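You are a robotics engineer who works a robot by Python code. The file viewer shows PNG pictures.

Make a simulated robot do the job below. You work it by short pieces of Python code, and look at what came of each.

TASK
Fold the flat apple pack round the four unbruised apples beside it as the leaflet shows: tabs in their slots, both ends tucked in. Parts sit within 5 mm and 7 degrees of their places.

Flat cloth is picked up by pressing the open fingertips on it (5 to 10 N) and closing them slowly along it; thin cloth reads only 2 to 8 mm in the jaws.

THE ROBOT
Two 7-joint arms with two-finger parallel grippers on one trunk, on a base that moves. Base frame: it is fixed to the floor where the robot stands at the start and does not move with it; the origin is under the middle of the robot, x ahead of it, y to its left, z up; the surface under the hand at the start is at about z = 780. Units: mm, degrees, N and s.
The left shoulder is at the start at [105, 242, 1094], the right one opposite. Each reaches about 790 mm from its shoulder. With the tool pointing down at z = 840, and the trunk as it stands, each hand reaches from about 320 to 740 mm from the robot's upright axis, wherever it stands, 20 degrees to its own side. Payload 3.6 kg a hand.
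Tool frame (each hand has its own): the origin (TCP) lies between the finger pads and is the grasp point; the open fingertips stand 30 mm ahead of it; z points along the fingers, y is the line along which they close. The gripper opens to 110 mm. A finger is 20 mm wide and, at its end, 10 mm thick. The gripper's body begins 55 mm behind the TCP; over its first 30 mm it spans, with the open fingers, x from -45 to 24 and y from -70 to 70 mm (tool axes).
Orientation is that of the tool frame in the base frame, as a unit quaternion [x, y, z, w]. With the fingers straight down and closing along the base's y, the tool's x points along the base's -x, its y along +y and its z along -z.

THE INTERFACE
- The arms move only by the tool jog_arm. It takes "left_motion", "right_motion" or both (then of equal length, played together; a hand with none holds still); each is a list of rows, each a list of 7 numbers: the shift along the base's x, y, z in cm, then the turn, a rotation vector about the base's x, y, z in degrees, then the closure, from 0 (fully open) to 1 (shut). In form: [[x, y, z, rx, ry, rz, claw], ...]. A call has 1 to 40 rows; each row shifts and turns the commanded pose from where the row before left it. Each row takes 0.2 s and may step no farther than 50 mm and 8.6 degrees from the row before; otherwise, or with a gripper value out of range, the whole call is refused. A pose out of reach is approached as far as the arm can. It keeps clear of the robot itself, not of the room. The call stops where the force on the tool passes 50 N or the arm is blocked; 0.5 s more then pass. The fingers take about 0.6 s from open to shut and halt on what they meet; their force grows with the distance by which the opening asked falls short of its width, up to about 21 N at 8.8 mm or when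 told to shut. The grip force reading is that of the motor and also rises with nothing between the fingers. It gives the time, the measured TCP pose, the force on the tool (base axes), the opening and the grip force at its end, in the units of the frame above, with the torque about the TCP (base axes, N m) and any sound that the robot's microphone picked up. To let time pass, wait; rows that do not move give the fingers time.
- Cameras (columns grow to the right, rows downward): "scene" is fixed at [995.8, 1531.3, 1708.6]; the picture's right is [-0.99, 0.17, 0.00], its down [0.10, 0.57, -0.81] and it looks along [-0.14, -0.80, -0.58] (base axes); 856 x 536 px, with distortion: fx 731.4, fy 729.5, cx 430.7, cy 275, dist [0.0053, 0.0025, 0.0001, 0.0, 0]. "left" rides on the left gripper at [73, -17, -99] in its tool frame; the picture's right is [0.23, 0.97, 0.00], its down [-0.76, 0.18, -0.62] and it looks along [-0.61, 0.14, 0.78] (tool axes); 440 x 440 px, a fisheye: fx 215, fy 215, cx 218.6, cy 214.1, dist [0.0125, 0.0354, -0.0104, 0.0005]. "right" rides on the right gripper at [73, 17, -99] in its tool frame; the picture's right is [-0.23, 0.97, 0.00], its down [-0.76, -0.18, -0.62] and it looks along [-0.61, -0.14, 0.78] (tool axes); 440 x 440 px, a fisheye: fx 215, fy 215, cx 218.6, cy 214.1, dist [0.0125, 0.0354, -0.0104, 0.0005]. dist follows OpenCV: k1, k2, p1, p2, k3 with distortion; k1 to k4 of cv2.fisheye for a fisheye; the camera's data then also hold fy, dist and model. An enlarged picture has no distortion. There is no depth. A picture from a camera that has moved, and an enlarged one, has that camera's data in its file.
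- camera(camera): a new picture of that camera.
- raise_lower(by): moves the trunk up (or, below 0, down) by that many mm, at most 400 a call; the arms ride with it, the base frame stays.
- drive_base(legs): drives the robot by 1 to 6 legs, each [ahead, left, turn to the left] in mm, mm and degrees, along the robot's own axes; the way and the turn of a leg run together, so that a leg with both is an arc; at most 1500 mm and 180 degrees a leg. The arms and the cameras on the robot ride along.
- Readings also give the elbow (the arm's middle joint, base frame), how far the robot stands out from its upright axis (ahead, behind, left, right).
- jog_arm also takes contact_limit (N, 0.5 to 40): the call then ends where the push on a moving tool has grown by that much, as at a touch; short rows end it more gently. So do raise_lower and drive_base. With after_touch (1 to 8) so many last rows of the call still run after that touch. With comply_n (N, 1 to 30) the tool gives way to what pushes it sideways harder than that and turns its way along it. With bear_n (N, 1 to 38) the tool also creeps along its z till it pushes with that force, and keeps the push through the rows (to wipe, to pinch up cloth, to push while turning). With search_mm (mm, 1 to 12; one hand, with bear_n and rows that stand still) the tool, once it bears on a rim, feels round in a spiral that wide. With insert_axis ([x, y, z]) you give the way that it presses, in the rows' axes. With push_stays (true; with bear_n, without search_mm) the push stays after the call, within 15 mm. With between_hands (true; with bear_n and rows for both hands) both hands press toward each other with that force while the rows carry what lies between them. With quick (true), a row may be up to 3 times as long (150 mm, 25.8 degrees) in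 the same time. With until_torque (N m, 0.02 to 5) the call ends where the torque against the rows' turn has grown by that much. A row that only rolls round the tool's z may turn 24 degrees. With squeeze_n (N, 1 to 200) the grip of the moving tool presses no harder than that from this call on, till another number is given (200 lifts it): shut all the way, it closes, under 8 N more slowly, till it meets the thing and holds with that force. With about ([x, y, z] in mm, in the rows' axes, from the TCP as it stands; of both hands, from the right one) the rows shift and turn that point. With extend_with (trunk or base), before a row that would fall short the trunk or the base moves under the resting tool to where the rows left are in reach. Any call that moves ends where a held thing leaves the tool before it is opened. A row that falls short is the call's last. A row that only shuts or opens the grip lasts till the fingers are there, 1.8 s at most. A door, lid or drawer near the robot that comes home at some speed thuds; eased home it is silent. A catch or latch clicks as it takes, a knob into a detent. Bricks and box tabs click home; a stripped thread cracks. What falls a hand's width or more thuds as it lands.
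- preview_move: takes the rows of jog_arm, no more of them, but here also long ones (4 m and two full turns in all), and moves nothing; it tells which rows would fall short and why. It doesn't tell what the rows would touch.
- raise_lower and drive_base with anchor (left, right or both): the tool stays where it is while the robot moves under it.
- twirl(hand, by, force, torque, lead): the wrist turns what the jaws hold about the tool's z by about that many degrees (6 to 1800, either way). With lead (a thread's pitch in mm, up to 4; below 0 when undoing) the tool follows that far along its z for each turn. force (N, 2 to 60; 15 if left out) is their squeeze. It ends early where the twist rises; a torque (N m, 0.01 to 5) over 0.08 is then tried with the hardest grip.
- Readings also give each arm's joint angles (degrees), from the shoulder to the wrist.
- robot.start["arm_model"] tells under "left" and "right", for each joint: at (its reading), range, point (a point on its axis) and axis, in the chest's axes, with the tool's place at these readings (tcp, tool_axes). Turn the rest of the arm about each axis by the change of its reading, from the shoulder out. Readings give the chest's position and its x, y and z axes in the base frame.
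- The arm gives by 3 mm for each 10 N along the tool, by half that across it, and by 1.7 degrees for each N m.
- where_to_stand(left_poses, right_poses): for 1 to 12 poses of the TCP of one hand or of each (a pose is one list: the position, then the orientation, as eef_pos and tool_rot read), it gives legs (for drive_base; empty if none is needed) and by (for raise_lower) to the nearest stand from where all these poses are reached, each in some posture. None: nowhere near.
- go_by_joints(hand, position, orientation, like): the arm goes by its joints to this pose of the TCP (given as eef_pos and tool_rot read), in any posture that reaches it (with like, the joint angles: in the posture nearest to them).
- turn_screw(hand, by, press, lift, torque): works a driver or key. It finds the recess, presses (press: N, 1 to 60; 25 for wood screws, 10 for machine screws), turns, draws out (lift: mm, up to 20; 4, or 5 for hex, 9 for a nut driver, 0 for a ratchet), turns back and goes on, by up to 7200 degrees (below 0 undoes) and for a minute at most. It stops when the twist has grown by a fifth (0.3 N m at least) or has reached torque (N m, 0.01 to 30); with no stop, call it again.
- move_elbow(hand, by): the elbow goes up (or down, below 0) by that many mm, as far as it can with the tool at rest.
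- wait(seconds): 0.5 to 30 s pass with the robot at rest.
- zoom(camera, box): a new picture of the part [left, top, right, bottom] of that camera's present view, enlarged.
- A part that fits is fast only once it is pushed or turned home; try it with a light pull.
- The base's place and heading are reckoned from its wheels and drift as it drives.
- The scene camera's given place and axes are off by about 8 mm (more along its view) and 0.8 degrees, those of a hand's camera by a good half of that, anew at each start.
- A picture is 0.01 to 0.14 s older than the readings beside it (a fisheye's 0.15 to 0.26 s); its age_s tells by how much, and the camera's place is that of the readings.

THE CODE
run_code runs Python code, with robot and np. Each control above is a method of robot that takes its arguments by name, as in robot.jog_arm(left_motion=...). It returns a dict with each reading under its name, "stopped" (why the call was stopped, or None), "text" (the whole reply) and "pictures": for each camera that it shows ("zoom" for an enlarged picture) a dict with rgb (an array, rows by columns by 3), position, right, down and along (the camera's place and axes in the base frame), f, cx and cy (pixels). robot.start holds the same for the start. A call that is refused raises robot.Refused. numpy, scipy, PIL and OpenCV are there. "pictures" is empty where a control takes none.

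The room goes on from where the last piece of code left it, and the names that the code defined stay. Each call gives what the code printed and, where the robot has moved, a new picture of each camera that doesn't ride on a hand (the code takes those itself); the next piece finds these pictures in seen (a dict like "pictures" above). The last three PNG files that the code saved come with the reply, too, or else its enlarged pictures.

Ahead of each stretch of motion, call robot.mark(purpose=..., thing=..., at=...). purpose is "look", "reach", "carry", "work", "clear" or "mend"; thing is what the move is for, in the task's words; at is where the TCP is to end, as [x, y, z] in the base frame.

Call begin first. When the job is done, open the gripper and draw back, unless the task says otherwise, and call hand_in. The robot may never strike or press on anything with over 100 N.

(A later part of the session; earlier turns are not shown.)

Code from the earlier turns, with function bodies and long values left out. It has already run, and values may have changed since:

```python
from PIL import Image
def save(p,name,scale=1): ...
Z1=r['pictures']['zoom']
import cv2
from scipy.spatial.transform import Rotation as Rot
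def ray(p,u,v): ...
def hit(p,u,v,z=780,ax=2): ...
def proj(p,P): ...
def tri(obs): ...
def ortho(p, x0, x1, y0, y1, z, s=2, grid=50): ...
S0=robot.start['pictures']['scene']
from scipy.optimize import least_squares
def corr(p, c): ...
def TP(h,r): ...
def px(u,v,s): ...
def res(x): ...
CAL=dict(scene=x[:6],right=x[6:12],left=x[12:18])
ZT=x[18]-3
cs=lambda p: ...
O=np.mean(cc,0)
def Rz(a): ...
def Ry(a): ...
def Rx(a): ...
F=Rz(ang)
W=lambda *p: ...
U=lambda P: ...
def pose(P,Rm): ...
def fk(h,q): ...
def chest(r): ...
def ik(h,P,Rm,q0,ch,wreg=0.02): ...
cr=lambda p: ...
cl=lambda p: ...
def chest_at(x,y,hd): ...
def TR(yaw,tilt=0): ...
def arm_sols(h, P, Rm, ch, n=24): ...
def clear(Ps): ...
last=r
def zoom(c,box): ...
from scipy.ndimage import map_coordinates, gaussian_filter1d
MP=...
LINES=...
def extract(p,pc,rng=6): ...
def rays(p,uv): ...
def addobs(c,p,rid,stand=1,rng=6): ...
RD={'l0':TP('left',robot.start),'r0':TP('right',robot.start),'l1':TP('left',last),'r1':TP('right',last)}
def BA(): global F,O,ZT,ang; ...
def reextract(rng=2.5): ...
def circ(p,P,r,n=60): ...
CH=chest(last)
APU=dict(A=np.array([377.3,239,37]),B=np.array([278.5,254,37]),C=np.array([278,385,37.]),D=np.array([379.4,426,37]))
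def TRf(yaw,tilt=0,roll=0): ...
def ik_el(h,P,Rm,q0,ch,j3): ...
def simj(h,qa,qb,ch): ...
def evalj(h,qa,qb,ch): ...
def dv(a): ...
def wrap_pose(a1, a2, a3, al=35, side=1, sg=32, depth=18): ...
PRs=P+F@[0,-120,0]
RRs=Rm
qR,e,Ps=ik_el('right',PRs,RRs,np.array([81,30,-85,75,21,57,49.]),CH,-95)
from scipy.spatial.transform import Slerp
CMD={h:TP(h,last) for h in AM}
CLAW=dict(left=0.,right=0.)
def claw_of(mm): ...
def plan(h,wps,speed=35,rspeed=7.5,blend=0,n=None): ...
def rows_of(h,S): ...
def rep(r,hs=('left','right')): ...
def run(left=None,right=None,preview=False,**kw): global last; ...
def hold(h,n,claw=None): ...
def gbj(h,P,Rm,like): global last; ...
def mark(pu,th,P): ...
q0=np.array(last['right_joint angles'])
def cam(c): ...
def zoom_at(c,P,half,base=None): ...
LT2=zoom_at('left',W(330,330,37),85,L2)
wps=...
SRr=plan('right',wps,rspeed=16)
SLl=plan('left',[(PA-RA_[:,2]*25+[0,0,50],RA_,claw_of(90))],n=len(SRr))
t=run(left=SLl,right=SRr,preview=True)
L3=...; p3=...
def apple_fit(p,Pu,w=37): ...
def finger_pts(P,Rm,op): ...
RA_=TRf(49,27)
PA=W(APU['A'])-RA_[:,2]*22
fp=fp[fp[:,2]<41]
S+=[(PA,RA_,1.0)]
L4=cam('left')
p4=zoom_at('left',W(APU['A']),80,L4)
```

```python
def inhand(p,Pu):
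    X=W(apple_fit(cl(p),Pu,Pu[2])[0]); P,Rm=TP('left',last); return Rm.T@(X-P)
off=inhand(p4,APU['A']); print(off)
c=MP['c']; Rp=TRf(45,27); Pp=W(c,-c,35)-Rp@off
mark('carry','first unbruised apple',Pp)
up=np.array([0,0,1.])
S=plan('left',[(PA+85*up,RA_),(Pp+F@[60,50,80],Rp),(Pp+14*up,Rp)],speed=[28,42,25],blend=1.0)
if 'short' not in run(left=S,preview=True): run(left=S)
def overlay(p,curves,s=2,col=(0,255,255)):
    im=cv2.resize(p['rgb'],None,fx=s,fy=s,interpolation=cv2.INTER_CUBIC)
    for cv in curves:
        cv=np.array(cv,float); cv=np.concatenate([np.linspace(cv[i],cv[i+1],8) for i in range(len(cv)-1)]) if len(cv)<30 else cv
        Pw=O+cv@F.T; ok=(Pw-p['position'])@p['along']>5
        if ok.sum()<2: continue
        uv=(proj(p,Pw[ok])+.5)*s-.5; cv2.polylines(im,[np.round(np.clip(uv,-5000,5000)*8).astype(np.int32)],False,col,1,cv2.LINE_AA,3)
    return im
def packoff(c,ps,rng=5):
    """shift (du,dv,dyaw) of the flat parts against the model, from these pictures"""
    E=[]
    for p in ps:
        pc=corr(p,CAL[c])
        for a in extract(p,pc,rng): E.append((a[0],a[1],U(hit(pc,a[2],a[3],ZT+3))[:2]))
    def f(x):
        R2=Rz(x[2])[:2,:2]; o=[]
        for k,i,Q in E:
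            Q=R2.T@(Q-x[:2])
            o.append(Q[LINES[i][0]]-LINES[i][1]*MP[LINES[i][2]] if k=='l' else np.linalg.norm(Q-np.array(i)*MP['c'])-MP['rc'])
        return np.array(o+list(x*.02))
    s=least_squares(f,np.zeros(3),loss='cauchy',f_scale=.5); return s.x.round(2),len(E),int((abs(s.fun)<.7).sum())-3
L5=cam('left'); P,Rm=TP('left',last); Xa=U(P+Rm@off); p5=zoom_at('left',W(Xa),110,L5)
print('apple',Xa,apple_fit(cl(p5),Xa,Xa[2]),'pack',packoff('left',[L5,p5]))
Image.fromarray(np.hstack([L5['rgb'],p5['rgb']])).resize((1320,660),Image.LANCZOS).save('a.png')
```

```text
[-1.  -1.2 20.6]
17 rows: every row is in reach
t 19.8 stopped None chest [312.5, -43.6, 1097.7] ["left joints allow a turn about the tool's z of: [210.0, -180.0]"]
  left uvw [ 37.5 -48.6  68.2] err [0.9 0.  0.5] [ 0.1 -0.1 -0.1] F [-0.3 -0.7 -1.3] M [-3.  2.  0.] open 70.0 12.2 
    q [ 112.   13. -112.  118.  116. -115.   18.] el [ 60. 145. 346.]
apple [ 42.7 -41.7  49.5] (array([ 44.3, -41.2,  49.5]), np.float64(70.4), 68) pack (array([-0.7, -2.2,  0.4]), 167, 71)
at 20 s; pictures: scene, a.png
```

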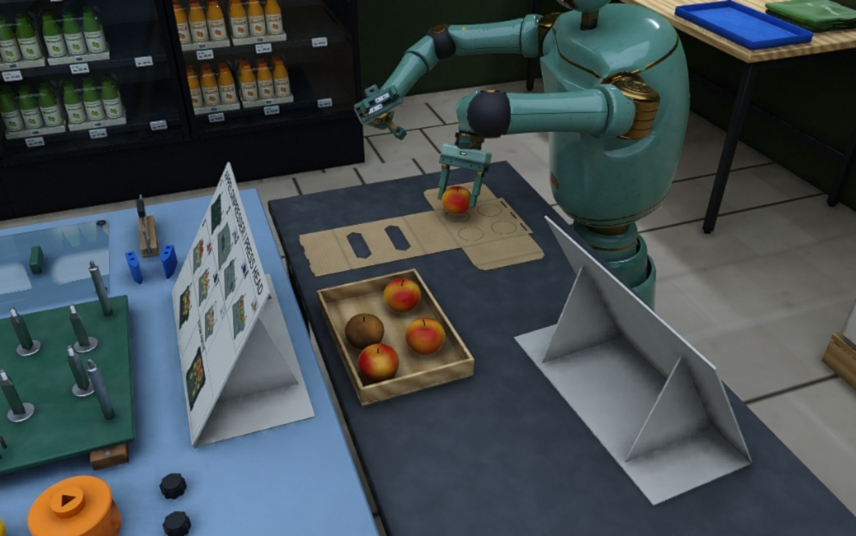

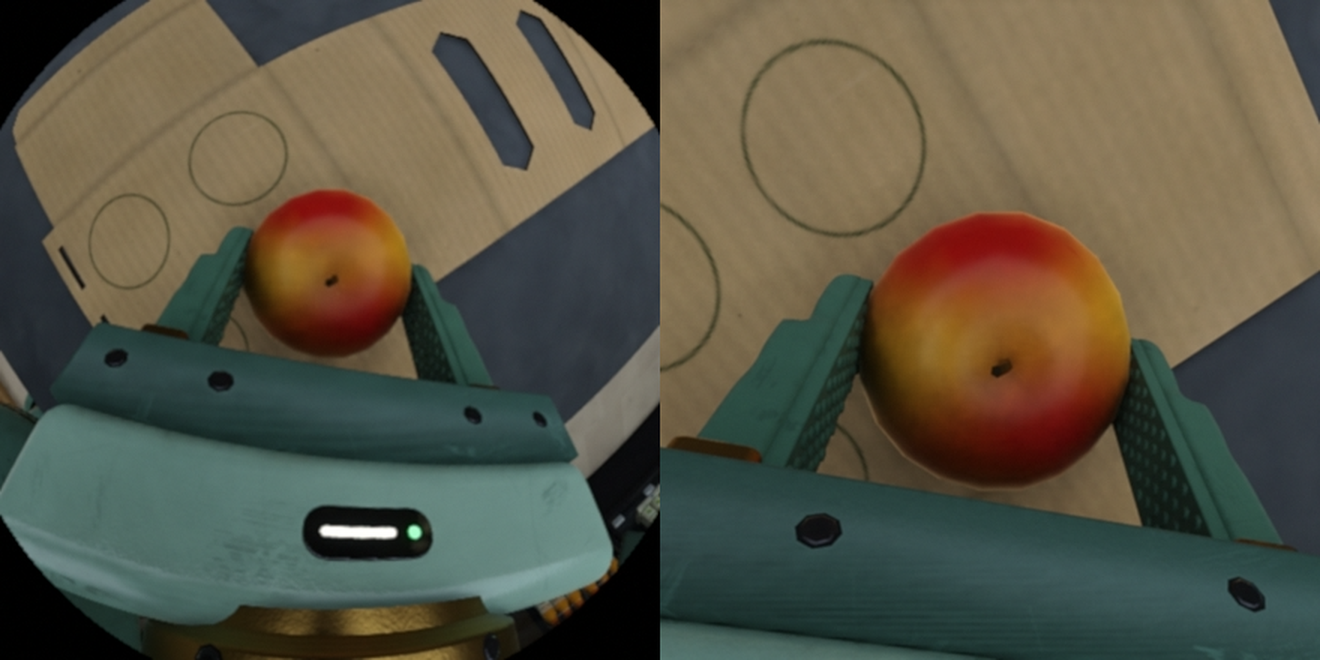

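```python
RD['l5']=TP('left',last); print([addobs('left',p,'l5',1,5) for p in (L5,p5)]); BA()
P,Rm=TP('left',last); Xa=U(P+Rm@off); print(Xa,packoff('left',[L5,p5]))
ps=zoom_at('scene',W(Xa),40,S0); th=np.linspace(0,2*np.pi,60)
print(apple_fit(cs(ps),Xa,Xa[2]))
Image.fromarray(overlay(cs(ps),[Xa+np.stack([36.2*np.cos(th),36.2*np.sin(th),0*th],1),[Xa+[0,0,25],Xa+[0,0,45]]],1.5)).save('a.png')
```

```text
[126, 41]
cost 439.13947155915844 1686
{'scene': array([ 5.34,  4.13,  7.74, -0.24,  0.3 , -0.01]), 'right': array([-2.09,  1.76,  2.38,  0.32,  0.21, -0.03]), 'left': array([-1.38,  3.58,  4.12, -0.12,  0.25, -0.26])}
O [610.17  86.   779.46] 9.973102470553128 sd [0.33 0.33 0.45 0.07] drift [-3.29  0.17  0.05]
{'un': -97.35, 'hw': 86.55, 'eu': 83.42, 'vt': 187.88, 'c': 41.88, 'rc': 28.73, 's0': -89.8, 's1': -85.1, 'w1a': 189.67, 'w1b': 225.02, 'w2a': 281.81, 'w2b': 317.14, 'ut': 421.86}
[[ 0.07  0.64  0.58  0.03  0.03  0.05]
 [-0.14 -0.64 -0.69  0.03  0.08 -0.04]
 [ 0.66  0.47 -0.09  0.04  0.08  0.  ]
 [-0.57  0.52 -1.    0.01 -0.06  0.04]
 [-0.58 -1.86 -0.54 -0.11  0.07  0.04]
 [ 0.6   0.86  1.77  0.04  0.03 -0.03]]
[1.95 0.71 2.15 0.02 0.06 0.04 0.24 0.21 0.26 0.06 0.07 0.07 0.19 0.2  0.25 0.05 0.05 0.06]
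[ 43.2 -41.4  50.6] (array([-0.5, -1.5,  0.3]), 165, 95)
(array([ 47. , -36.6,  50.6]), np.float64(69.3), 60)
at 20 s; pictures: a.png
```

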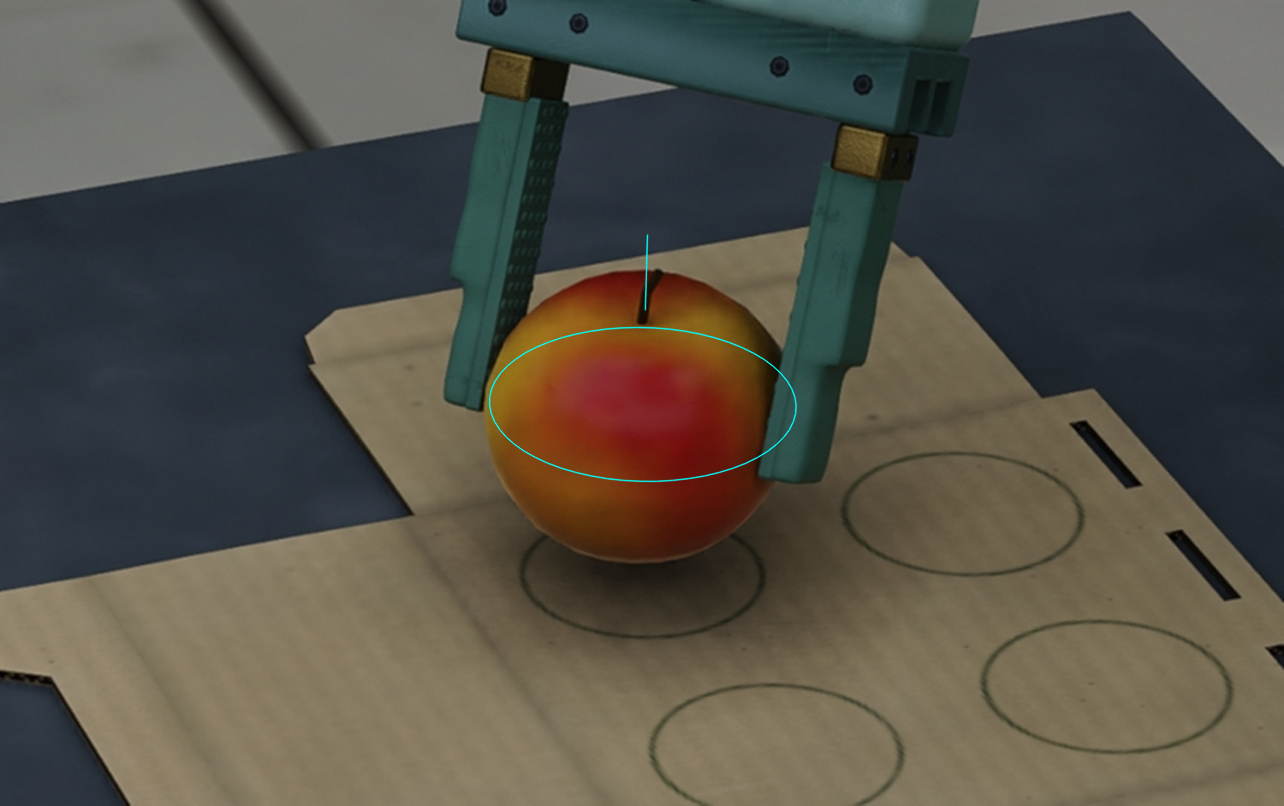

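```python
Pq=CMD['left'][0]+F@[-2,-1.8,0]
mark('carry','first unbruised apple',Pq-14*up)
S=[(Pq-z*up,Rp,1.0) for z in (4,8,10.5,12.5,14,15.5,17,18.5)]
run(left=S,contact_limit=2.5)
P,Rm=TP('left',last); print(U(P+Rm@off))
```

```text
t 21.8 stopped stopped in row 7 (left hand): the force on the tool changed by as much as was asked; the commanded pose now lies on the row's line, as far along as the tool got chest [312.5, -43.6, 1097.7] ["left joints allow a turn about the tool's z of: [210.0, -180.0]", "stopped in row 7 (left hand): the force on the tool changed by as much as was asked; the commanded pose now lies on the row's line, as far along as the tool got"]
  left uvw [ 34.2 -50.1  55.7] err [0. 0. 0.] [0. 0. 0.] F [-0.9 -0.3 -1. ] M [-0. -1.  0.] open 70.0 12.5 
    q [ 110.   12. -113.  117.  114. -114.   19.] el [ 58. 144. 338.]
[ 39.4 -43.2  37. ]
at 22 s; pictures: scene
```

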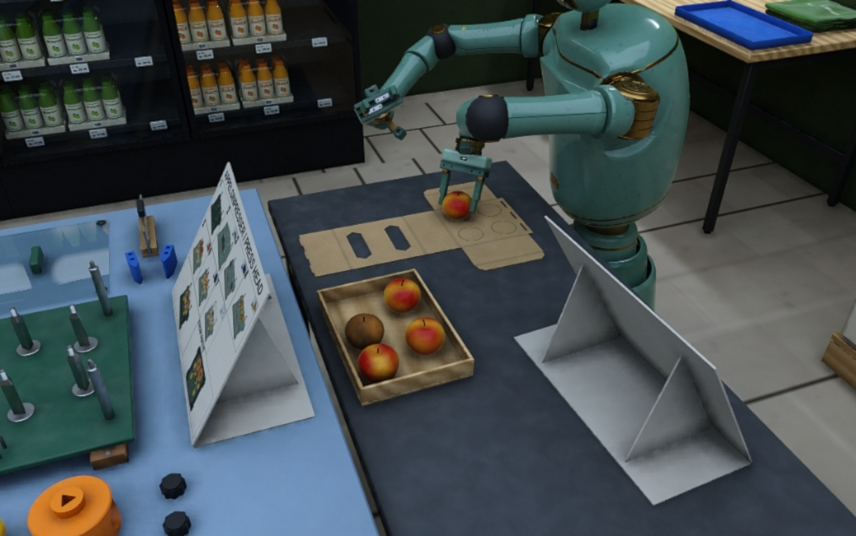

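```python
import re
def resync(h,start,S,r):
    m=re.search(r'row (\d+)',r['stopped'] or ''); P=TP(h,r)[0]
    k=int(m.group(1)) if m else len(S); A=[start]+[s[:2] for s in S]; best=None
    for i in range(max(0,k-3),min(k,len(S))):
        d=A[i+1][0]-A[i][0]; t=np.clip((P-A[i][0])@d/max(d@d,1e-9),0,1); Q=A[i][0]+t*d; e=np.linalg.norm(Q-P)
        if best is None or e<=best[0]: best=(e,Q,Slerp([0,1],Rot.from_matrix([A[i][1],A[i+1][1]]))(t).as_matrix(),S[i][2])
    CMD[h]=(best[1],best[2]); CLAW[h]=best[3]
def run(left=None,right=None,preview=False,**kw):
    global last
    S={h:s for h,s in (('left',left),('right',right)) if s}
    n=max(len(s) for s in S.values()); S={h:list(s)+[s[-1]]*(n-len(s)) for h,s in S.items()}
    args={h+'_motion':rows_of(h,s) for h,s in S.items()}
    if preview: t=robot.preview_move(**args)['text']; print(n,'rows:',t); return t
    r=robot.jog_arm(**args,**kw); last=r
    for h,s in S.items():
        if r['stopped'] and "row's line" in r['stopped']: resync(h,CMD[h],s,r)
        elif r['stopped'] or 'bear_n' in kw or 'comply_n' in kw: CMD[h]=TP(h,r); CLAW[h]=s[-1][2]
        else: CMD[h]=(s[-1][0],s[-1][1]); CLAW[h]=s[-1][2]
    rep(r,S); return r
def rep(r,hs=('left','right')):
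    print('t',r['time_s'],'stopped',r['stopped'],'chest',r['chest position'],[l for l in r['text'].split('\n') if not l.startswith(('left_','right_','time_s','trunk travel','robot x','stands out','chest ','stopped','left joints','right joints'))])
    for h in hs:
        P,Rm=TP(h,r); print(' ',h,'uvw',U(P),'err',F.T@(P-CMD[h][0]),np.degrees(F.T@Rot.from_matrix(Rm@CMD[h][1].T).as_rotvec()),'F',F.T@r[h+'_ft_force'],'M',(F.T@r[h+'_wrist_torque']*100).round(0),'open',r[h+'_opening'],r[h+'_gripper_force'],'\n    q',np.round(r[h+'_joint angles']),'el',U(r[h+'_elbow']).round(0))
resync('left',(Pq,Rp),S,last); print(U(CMD['left'][0]+Rp@off))
L6=cam('left'); print(packoff('left',[L6]))
ps=zoom_at('scene',W(42,-42,35),40,S0); Xa=np.array([c,-c,35])
Image.fromarray(overlay(cs(ps),[Xa+np.stack([36.2*np.cos(th),36.2*np.sin(th),0*th],1),[Xa+[0,0,25],Xa+[0,0,45]]],1.5)).save('a.png')
```

```text
[ 40.2 -43.2  37. ]
(array([0.8, 0.4, 0.1]), 108, 108)
at 22 s; pictures: a.png
```

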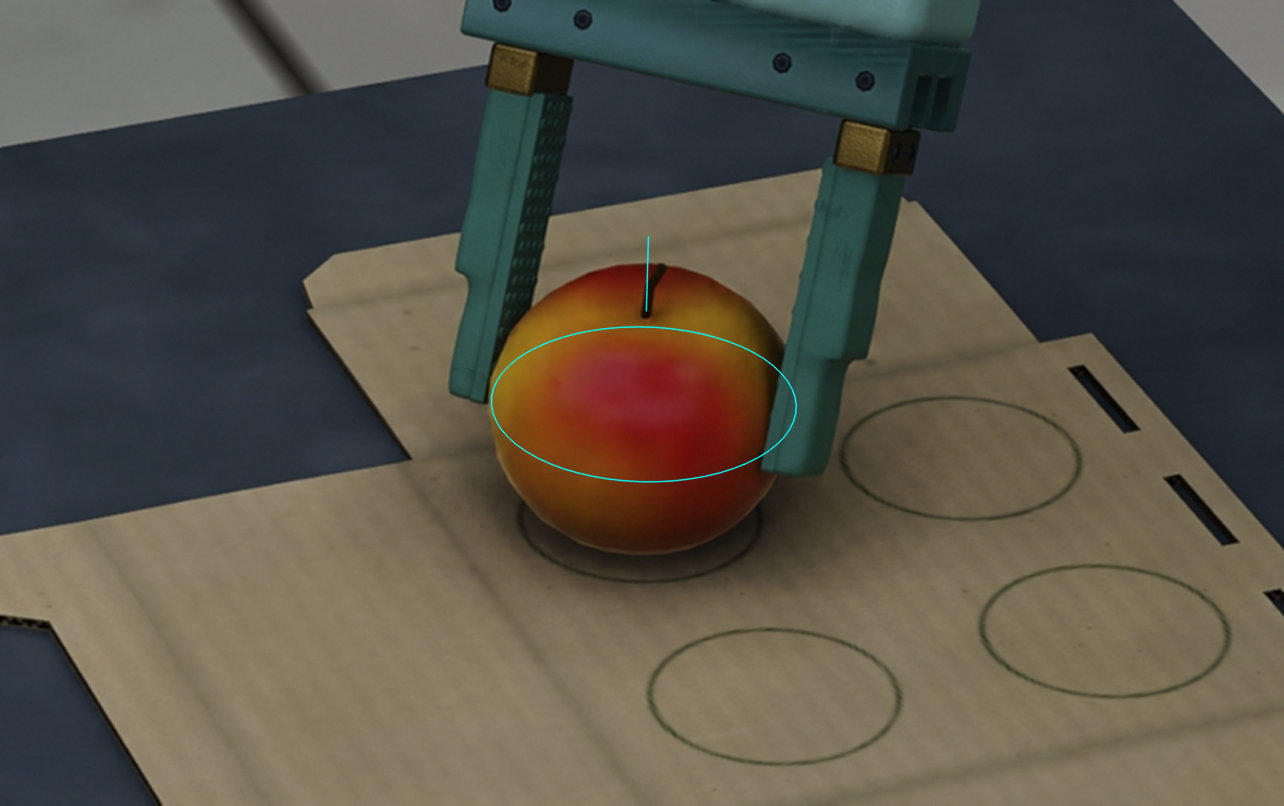

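```python
P0=CMD['left'][0]-0.5*up
APU['D']=np.array([380.3,426.8,37.5]); RD_=TRf(37,33); PD=W(APU['D'])-RD_[:,2]*24
mark('clear','first unbruised apple',P0+75*up)
run(left=[(P0,Rp,1.0),(P0,Rp,claw_of(76)),(P0,Rp,claw_of(84)),(P0+12*up,Rp,claw_of(86)),(P0+40*up,Rp,claw_of(86)),(P0+70*up+F@[8,8,0],Rp,claw_of(86))])
L7=cam('left'); p7=zoom_at('left',W(42,-42,50),70,L7); po=packoff('left',[L7]); print(po); RD['l7']=TP('left',last)
mark('reach','second unbruised apple',PD)
S=plan('left',[(P0+F@[70,70,95],Rp),(PD+F@[-45,-50,85],RD_,claw_of(83))],speed=45,blend=1); 
if 'short' not in run(left=S,preview=True): run(left=S)
ps=zoom_at('scene',W(42,-42,35),40,S0)
L8=cam('left'); p8=zoom_at('left',W(APU['D']),65,L8)
Image.fromarray(np.hstack([p7['rgb'],L8['rgb'],p8['rgb']])).resize((1980,660),Image.LANCZOS).save('a.png'); save(ps,'b.png')
def clr(r): 
    ch=chest(r); return round(clear(fk('left',r['left_joint angles'])[2]@ch[1].T+ch[0]))
print('clear',clr(last),apple_fit(cl(p8),APU['D']))
```

```text
t 23.8 stopped None chest [312.5, -43.7, 1097.7] []
  left uvw [ 44.6 -42.8 123.9] err [ 1.6 -0.7 -1.3] [-0.1  0.1 -0.2] F [ 0.  -0.3 -0.1] M [2. 3. 1.] open 86.9 0.0 
    q [ 120.   15. -109.  119.  125. -116.   15.] el [ 50. 160. 392.]
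(array([1.1, 2.7, 0.2]), 145, 50)
13 rows: every row is in reach
t 26.9 stopped None chest [314.3, -41.8, 1096.0] []
  left uvw [326.3 369.1 141.7] err [ 1.4  0.1 -0.9] [-0.1  0.   0.1] F [ 0.4 -0.3  0. ] M [ 1. -1. -2.] open 83.7 0.0 
    q [102.  62. -89.  73.  85. -86. -92.] el [-37. 383. 308.]
clear 62 (array([382.3, 426.5,  37. ]), np.float64(72.8), 90)
at 27 s; pictures: scene, a.png, b.png
```

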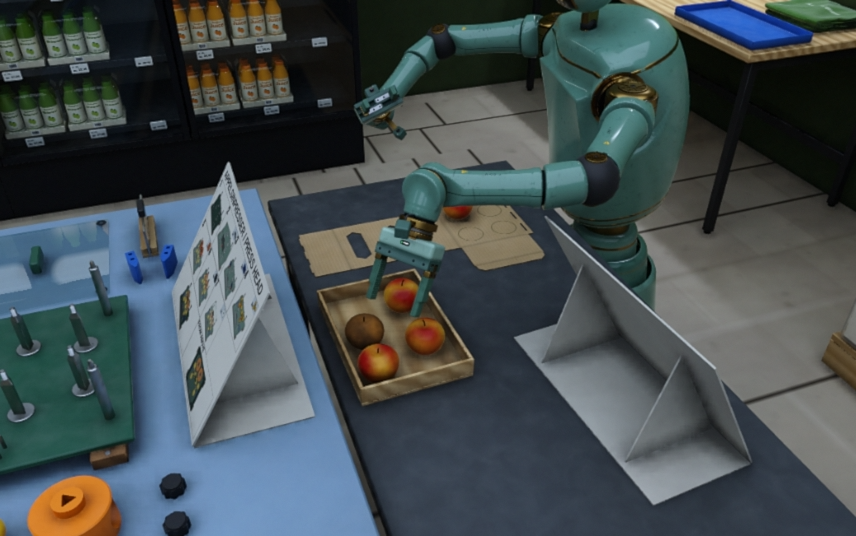

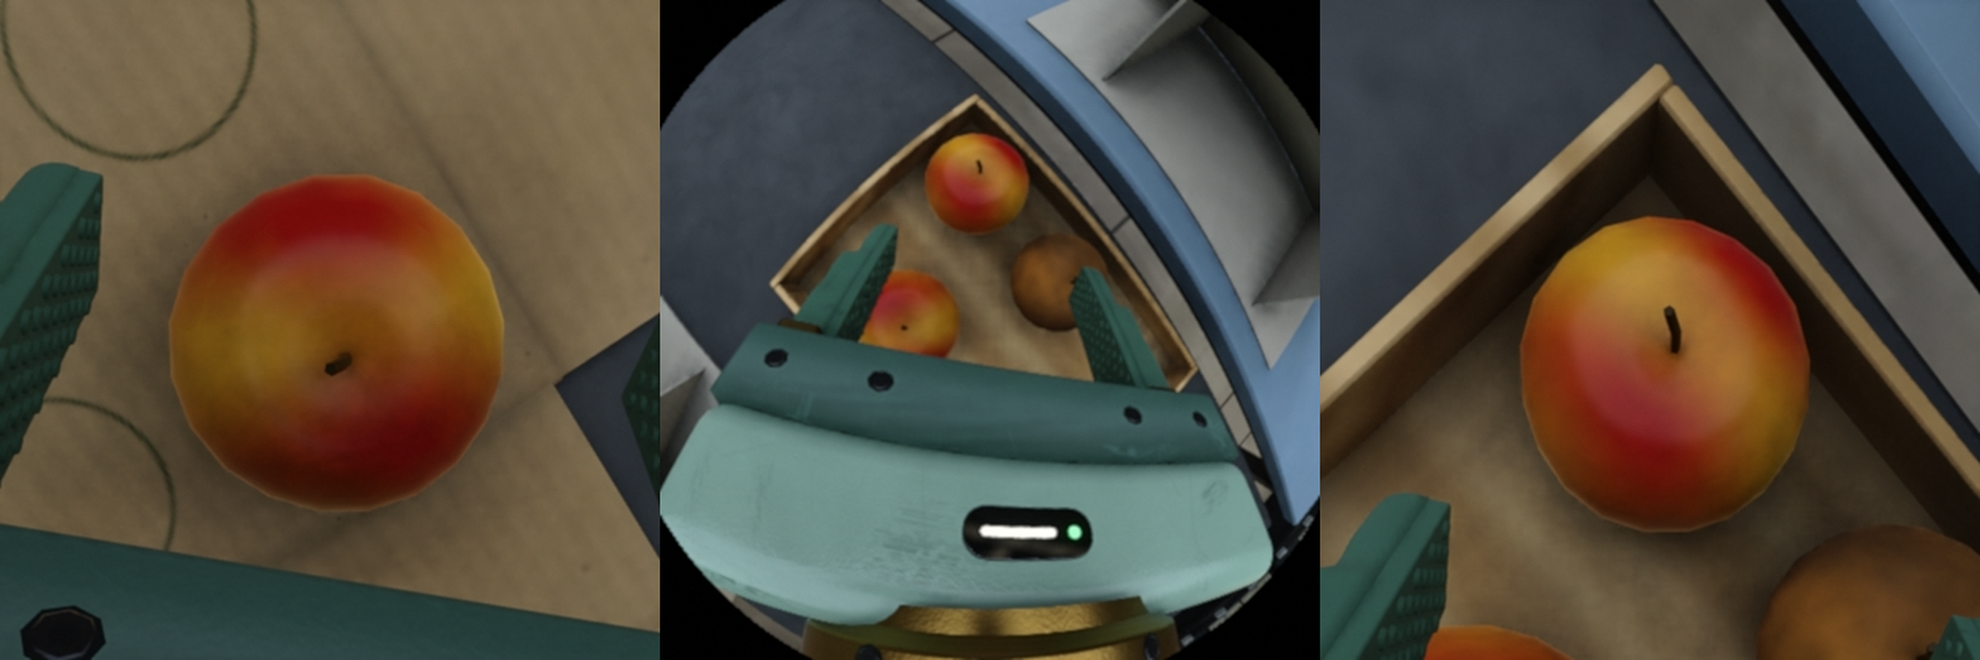

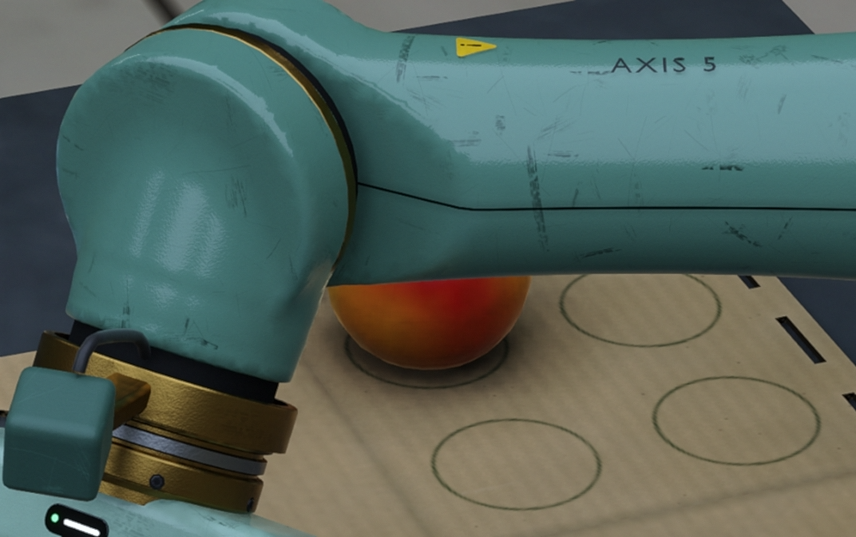

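```python
def relfit(c,ps,rng=5,rot=.15):
    """move the camera (shift, small turn) so that the flat parts match the model; returns corrector"""
    E=[]
    for p in ps:
        pc=corr(p,CAL[c])
        for a in extract(p,pc,rng): E.append((a[0],a[1],F.T@ray(pc,a[2],a[3])))
    o=U(pc['position']); D=np.array([e[2] for e in E])
    def f(x):
        d=D@cv2.Rodrigues(np.radians(x[3:]))[0].T; oo=o+x[:3]; Qs=oo+d*((3-oo[2])/d[:,2])[:,None]; out=[]
        for (k,i,_),Q in zip(E,Qs): out.append(Q[LINES[i][0]]-LINES[i][1]*MP[LINES[i][2]] if k=='l' else np.linalg.norm(Q[:2]-np.array(i)*MP['c'])-MP['rc'])
        return np.array(out+list(x[:3]*.05)+list(x[3:]*.5/rot))
    s=least_squares(f,np.zeros(6),loss='soft_l1',f_scale=.5); s=least_squares(f,s.x,loss='cauchy',f_scale=.4)
    x=s.x; Rw=F@cv2.Rodrigues(np.radians(x[3:]))[0]@F.T; sh=F@x[:3]
    def g(p):
        q=corr(p,CAL[c]); q['position']=q['position']+sh
        for k in ('right','down','along'): q[k]=Rw@q[k]
        return q
    with np.printoptions(precision=2): print('relfit',x,len(E),int((abs(s.fun[:-6])<.6).sum()))
    return g
for p in (L5,p5,L6,L7,p7): g=relfit('left',[p]); print(p['age_s'])
g=relfit('left',[L7]); print(U(hit(g(p7),*px(337,343,1.5),ZT+38)))
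pc=cl(p8)
print([U(hit(pc,*px(u-1320,v,1.5),ZT+40)) for u,v in ((1658,99),(1320,416),(1979,507))])
q=np.array(last['left_joint angles']); ch=chest(last)
APU['D']=np.array([381.3,426.4,37.5])
for yaw in (33,37,41):
    Rm=TRf(yaw,33); fp=finger_pts(W(APU['D'])-Rm[:,2]*24,Rm,81); fb=fp[fp[:,2]<41]; print(yaw,fb.min(0),fb.max(0),np.linalg.norm((fp-[379.5,333.5,37])*[1,1,1.1],axis=1).min())
for t in np.linspace(0,1,5):
    q,e,Ps=ik_el('left',CMD['left'][0]*(1-t)+(PD+30*up)*t,RD_,q,ch,-89); print(round(e,1),round(clear(Ps)))
q,e,Ps=ik_el('left',PD+85*up,RD_,q,ch,-89); print('up',round(e,1),round(clear(Ps)))
for t in np.linspace(0,1,5):
    q,e,Ps=ik_el('left',PD+85*up+t*F@[-70,-150,0],RD_,q,ch,-89); print(round(e,1),round(clear(Ps)))
```

```text
relfit [ 0.66 -0.15  1.76  0.24 -0.02 -0.04] 127 126
0.249
relfit [0.74 1.05 1.9  0.02 0.01 0.  ] 38 38
0.249
relfit [-0.86 -0.7   0.1   0.07 -0.   -0.07] 108 108
0.253
relfit [-1.29 -1.81 -4.73  0.18 -0.17 -0.17] 145 143
0.247
relfit [-0.62 -0.45 -4.64  0.   -0.01 -0.11] 20 18
0.247
relfit [-1.29 -1.81 -4.73  0.18 -0.17 -0.17] 145 143
[ 41.6 -42.9  38. ]
[array([424. , 476.4,  40. ]), array([310.9, 473. ,  40. ]), array([425.7, 348.2,  40. ])]
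33 [342.2 376.5  27. ] [418.6 475.1  40.4] 41.47282040206636
37 [339.9 377.7  27. ] [421.  473.7  40.4] 43.57084612141684
41 [337.7 379.2  27. ] [423.2 472.2  40.4] 45.98873687832143
0.0 63
0.0 57
0.0 53
0.0 54
0.0 62
up 0.0 71
0.0 71
0.0 67
0.0 72
0.0 80
0.0 87
at 27 s; pictures: none, as the robot has not moved
```

```python
APU['D']=np.array([380.8,426.3,37.5]); RD_=TRf(37,33); PD=W(APU['D'])-RD_[:,2]*24
mark('reach','second unbruised apple',PD)
S=plan('left',[(PD+F@[-6,-8,62],RD_),(PD+F@[-3,-3,22],RD_,claw_of(80))],speed=[30,20],blend=.6); S+=[S[-1]]
run(left=S)
L8=cam('left'); p8=zoom_at('left',W(APU['D']),85,L8)
print('clear',clr(last),apple_fit(cl(p8),APU['D']))
Image.fromarray(np.hstack([L8['rgb'],p8['rgb']])).resize((1320,660),Image.LANCZOS).save('a.png')
```

```text
t 28.5 stopped None chest [313.8, -42.3, 1098.5] []
  left uvw [368.  415.7  78.3] err [ 0.6  0.3 -1.3] [-0.1  0.1  0.1] F [-0.4 -0.5  0. ] M [-0. -1. -3.] open 80.9 0.1 
    q [  95.   51.  -89.   44.   84.  -68. -112.] el [ -1. 340. 278.]
clear 63 (array([380.6, 428.7,  37. ]), np.float64(71.4), 89)
at 29 s; pictures: scene, a.png
```

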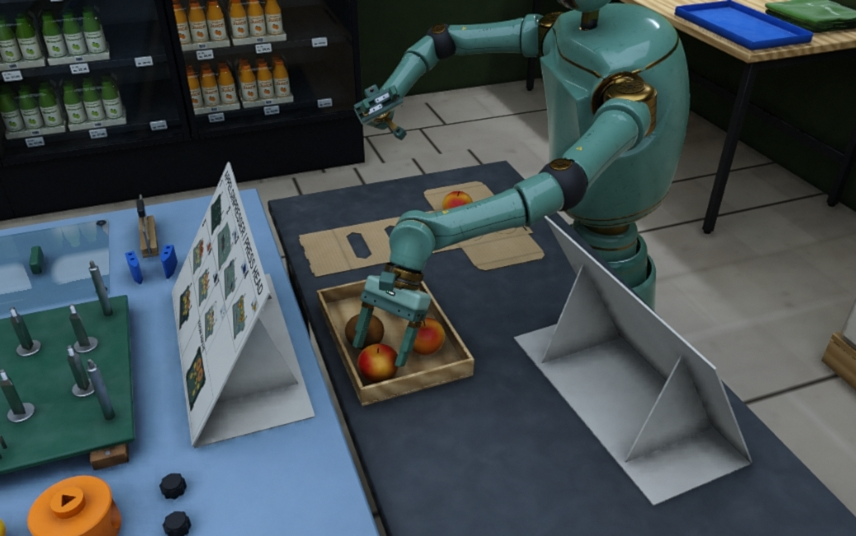

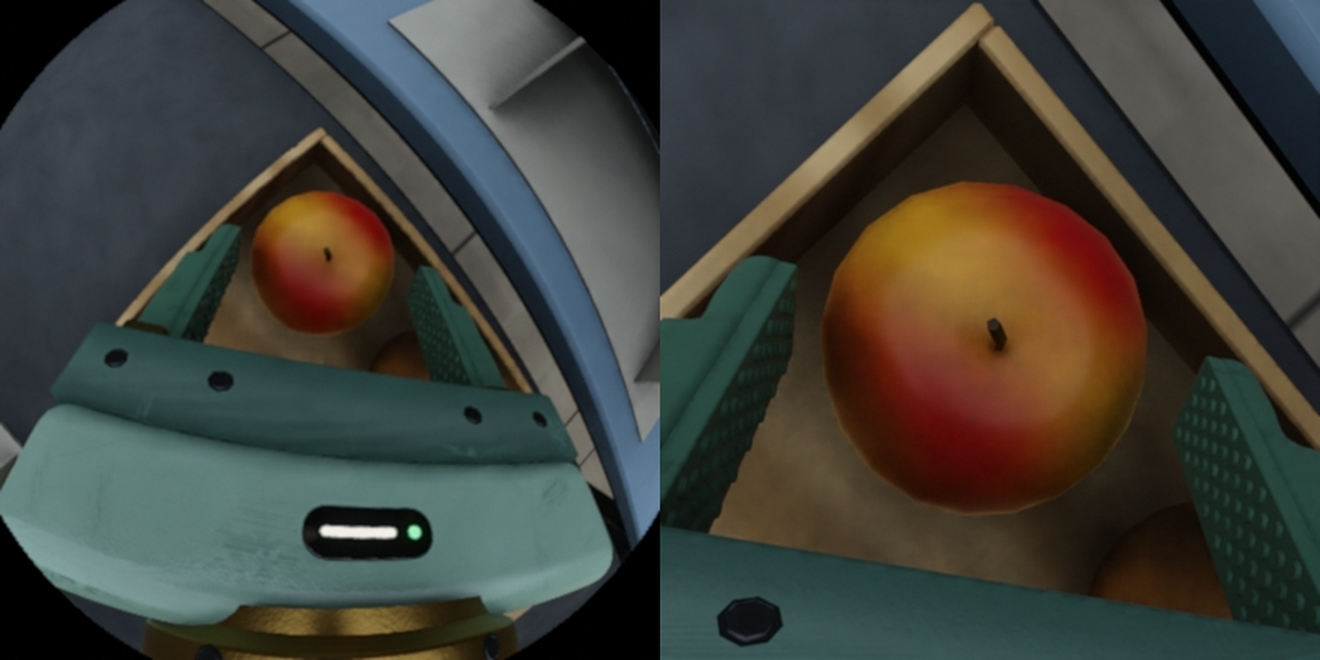

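```python
APU['D']=np.array([380.0,427.8,38.3]); PD=W(APU['D'])-RD_[:,2]*24
mark('reach','second unbruised apple',PD)
S=plan('left',[(PD,RD_)],speed=11); S+=[S[-1],(PD,RD_,1.0)]
run(left=S)
L4=cam('left'); p4=zoom_at('left',W(APU['D']),80,L4); off=inhand(p4,APU['D']); print(off)
assert 66<last['left_opening']<75 and not last['stopped']
off[1]*=.5
Rp=TRf(45,33); Pp=W(c,c,36.3)-Rp@off
mark('carry','second unbruised apple',Pp)
S=plan('left',[(PD+88*up,RD_),(PD+88*up+F@[-70,-160,0],RD_),(Pp+F@[55,35,75],Rp),(Pp+10*up,Rp)],speed=[28,42,42,25],blend=1.0); S+=[S[-1]]
if 'short' not in run(left=S,preview=True):
    run(left=S)
    L5=cam('left'); g=relfit('left',[L5]); P,Rm=TP('left',last); print('apple rel',U(P+Rm@off+g(L5)['position']-cl(L5)['position']))
    Xa=U(CMD['left'][0]+Rp@off); ps=zoom_at('scene',W(Xa),40,S0)
    Image.fromarray(overlay(cs(ps),[Xa+np.stack([36.2*np.cos(th),36.2*np.sin(th),0*th],1),[Xa+[0,0,25],Xa+[0,0,45]]],1.2)).save('a.png'); save(L5,'b.png',1.5)
```

```text
t 30.6 stopped None chest [313.4, -42.6, 1098.5] []
  left uvw [369.2 419.4  57.8] err [-0.3 -0.5 -0.6] [-0.   0.4  0.1] F [-0.9 -0.3  2.9] M [-2.  1.  2.] open 69.3 11.9 
    q [  92.   48.  -88.   39.   84.  -65. -115.] el [  4. 333. 266.]
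[ 0.9 -1.4 23.8]
20 rows: every row is in reach
t 34.8 stopped None chest [314.0, -42.6, 1098.0] []
  left uvw [33.5 30.5 65.1] err [ 0.9 -1.1 -0.6] [ 0.1  0.1 -0.1] F [-1.2  0.5 -1.2] M [-1.  3.  3.] open 68.8 12.3 
    q [ 112.   23. -118.  130.  112. -121.   25.] el [ 55. 202. 344.]
relfit [ 3.51  1.48  4.87  0.02  0.07 -0.07] 66 66
apple rel [46.2 42.2 50.6]
at 35 s; pictures: scene, a.png, b.png
```

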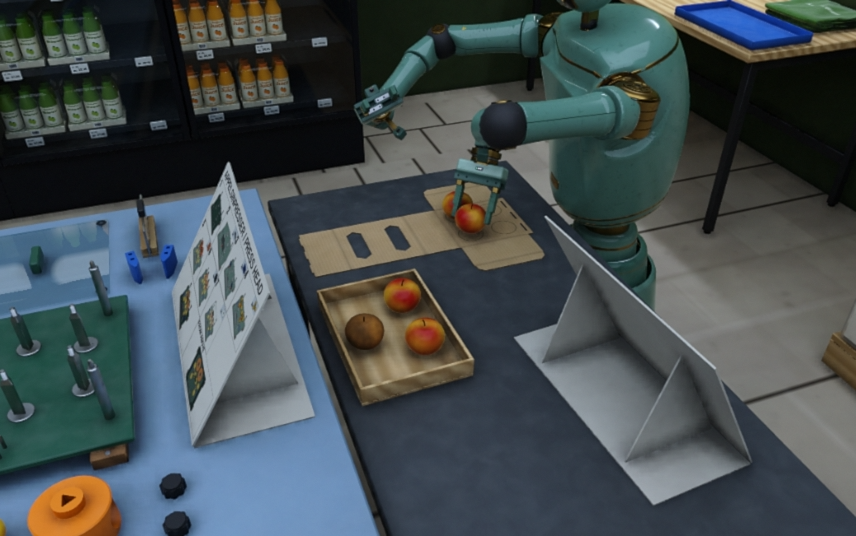

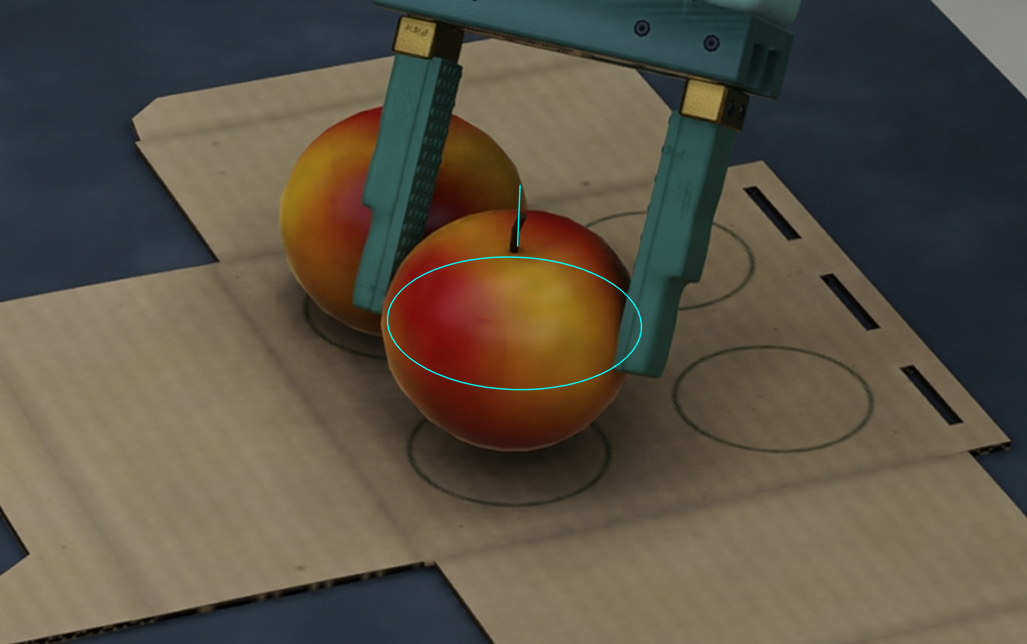

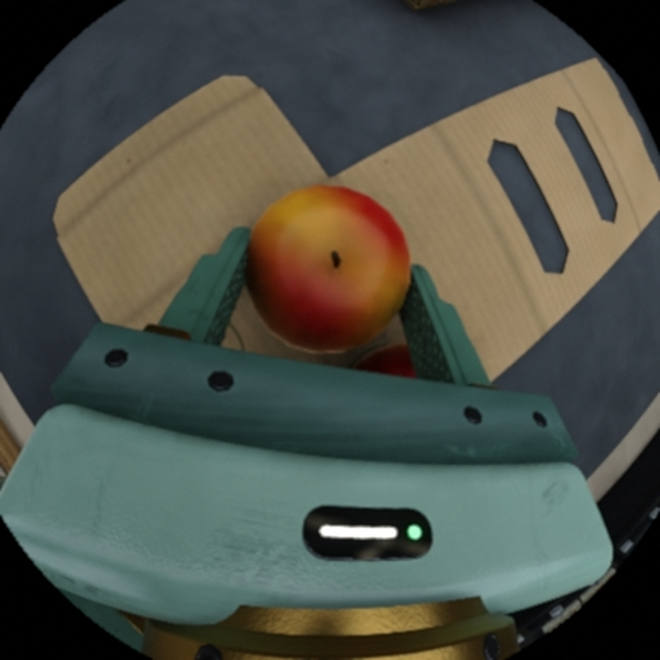

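```python
def setdown(name,dxy,zs=(3,6,8,9.5,11,12.5,14)):
    Rp=CMD['left'][1]; Pq=CMD['left'][0]+F@[dxy[0],dxy[1],0]
    mark('carry',name,Pq-10*up)
    r=run(left=[(Pq-z*up,Rp,1.0) for z in zs],contact_limit=2.5)
    print('apple at',U(CMD['left'][0]+Rp@off)); assert r['stopped']
    P0=CMD['left'][0]-0.5*up
    mark('clear',name,P0+70*up)
    run(left=[(P0,Rp,1.0),(P0,Rp,claw_of(75)),(P0,Rp,claw_of(81))])
    return P0,Rp
P0,Rp=setdown('second unbruised apple',(-1,-.5))
APU['C']=np.array([279,384.8,38.3]); CH=chest(last)
def aclear(fp,cs_): return min(np.linalg.norm((fp-np.array(cc_))*[1,1,1.08],axis=1).min() for cc_ in cs_)-36.3
for yaw,tilt,roll in ((55,30,0),(60,30,10),(60,30,-10),(60,25,15),(60,25,-15),(55,20,20),(55,20,-20),(65,28,12),(65,28,-12)):
    Rm=TRf(yaw,tilt,roll); P=W(APU['C'])-Rm[:,2]*23; fp=finger_pts(P,Rm,81); fb=fp[fp[:,2]<42]
    q,e,Ps=ik_el('left',P+30*up,Rm,np.array([90,50,-89,70,100,-70,-30.]),CH,-89)
    R2=TRf(135,tilt,roll); P2=W(-c,-c,36.3)-R2[:,2]*23; q2,e2,Ps2=ik_el('left',P2,R2,q,CH,-112)
    print(yaw,tilt,roll,'umin',fb[:,0].min().round(1),'stand',round(clear(Ps)),round(e,1),U(Ps[5]).round(0),'| place',q2.round(0),round(e2,1),U(Ps2[5]).round(0),round(aclear(finger_pts(P2,R2,81),[(c,c,36.3),(c,-c,36.3)]),1))
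print([U(hit(cl(L3),*px(u,v,2),ZT+41)) for u,v in ((15,182),(152,424))])
```

```text
t 36.6 stopped stopped in row 7 (left hand): the force on the tool changed by as much as was asked; the commanded pose now lies on the row's line, as far along as the tool got chest [313.7, -42.5, 1098.5] []
  left uvw [33.9 29.8 54. ] err [ 2.3 -1.3  0. ] [0.1 0.3 0. ] F [ 0.1  1.1 -0.9] M [-1. -1.  2.] open 68.8 12.1 
    q [ 110.   23. -118.  129.  111. -122.   26.] el [ 56. 203. 332.]
apple at [40.8 41.3 34.6]
t 37.5 stopped None chest [313.6, -42.6, 1098.6] []
  left uvw [33.7 30.  53.8] err [ 2.1 -1.1  0.3] [-0.1 -0.  -0.2] F [ 0.3 -0.2  0.3] M [-1.  1.  0.] open 80.7 0.1 
    q [ 110.   23. -118.  130.  110. -122.   26.] el [ 56. 203. 332.]
55 30 0 umin 229.8 stand 49 0.0 [218. 298. 253.] | place [ 108.   14. -112.  106.  146. -105.   84.] 0.0 [  33. -117.  221.] 5.9
60 30 10 umin 229.3 stand 68 0.0 [259. 275. 250.] | place [ 107.   19. -112.  105.  147.  -98.   76.] 0.0 [ 58. -90. 218.] 5.7
60 30 -10 umin 223.0 stand 41 0.0 [195. 312. 250.] | place [ 108.    8. -112.  106.  146. -113.   93.] 0.0 [   6. -142.  218.] 6.5
60 25 15 umin 229.3 stand 79 0.0 [283. 282. 255.] | place [ 108.   24. -112.  109.  143.  -90.   71.] 0.0 [ 59. -64. 223.] 8.0
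60 25 -15 umin 222.0 stand 31 0.0 [188. 337. 255.] | place [ 109.    7. -112.  110.  141. -113.   98.] 0.0 [ -19. -142.  223.] 9.6
55 20 20 umin 239.0 stand 92 0.0 [299. 287. 256.] | place [ 108.   29. -112.  113.  139.  -82.   66.] 0.0 [ 58. -39. 224.] 9.9
55 20 -20 umin 222.8 stand 17 0.0 [180. 370. 256.] | place [ 109.    5. -112.  114.  136. -115.  106.] 0.0 [ -45. -142.  224.] 11.0
65 28 12 umin 228.4 stand 77 0.0 [278. 277. 252.] | place [ 108.   21. -112.  107.  146.  -95.   74.] 0.0 [ 59. -80. 220.] 6.6
65 28 -12 umin 221.2 stand 40 0.0 [198. 315. 252.] | place [ 108.    8. -112.  107.  144. -113.   95.] 0.0 [  -4. -142.  220.] 7.7
[array([227.2, 467. ,  41. ]), array([230.6, 285.8,  41. ])]
at 38 s; pictures: scene
```

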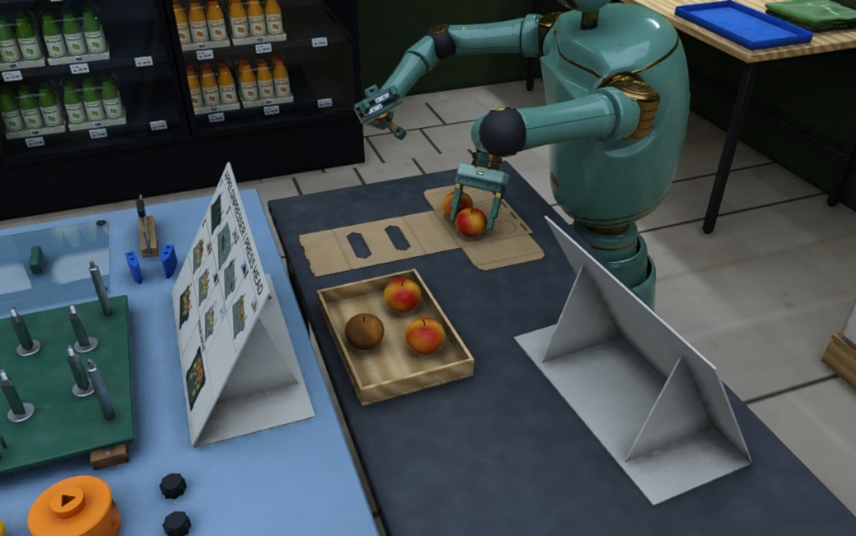

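```python
def simrows(h,S,j3=-89):
    q=np.array(last[h+'_joint angles']); ch=chest(last); out=[]
    for s in S:
        q,e,Ps=ik_el(h,s[0],s[1],q,ch,j3); out.append(round(clear(Ps)))
    return out,q.round(0)
RC_=TRf(50,20,15); PC=W(APU['C'])-RC_[:,2]*23
fp=finger_pts(PC,RC_,82); print(fp[fp[:,2]<42][:,0].min(),aclear(fp,[(379.5,333.5,38),(279,254,38)]))
mark('reach','third unbruised apple',PC)
S=plan('left',[(P0+62*up,Rp,claw_of(84)),(P0+F@[70,70,90],Rp),(PC-RC_[:,2]*75,RC_),(PC-RC_[:,2]*30,RC_,claw_of(82))],speed=[25,42,42,22],blend=.8); S+=[S[-1]]*2
cl_,q=simrows('left',S); print(cl_,q)
if min(cl_)>62 and 'short' not in run(left=S,preview=True):
    run(left=S)
    L8=cam('left'); p8=zoom_at('left',W(APU['C']),85,L8); print(apple_fit(cl(p8),APU['C'],38.3),clr(last))
    Image.fromarray(np.hstack([L8['rgb'],p8['rgb']])).resize((1320,660),Image.LANCZOS).save('a.png')
```

```text
232.40533357616977 19.04004170244729
[171, 173, 169, 146, 118, 102, 97, 99, 101, 98, 91, 86, 84, 81, 76, 74, 74, 74] [  97.   52.  -89.   61.  101. -112.  -71.]
18 rows: every row is in reach
t 41.4 stopped None chest [312.9, -42.7, 1099.4] []
  left uvw [279.6 361.1  86. ] err [ 1.3 -1.4 -0.4] [ 0.2 -0.  -0. ] F [0.1 0.1 0.4] M [1. 1. 3.] open 80.7 0.0 
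    q [ 100.   52.  -95.   61.  103. -109.  -72.] el [ -2. 348. 297.]
(array([279.2, 385.2,  38.3]), np.float64(71.4), 90) 78
at 41 s; pictures: scene, a.png
```

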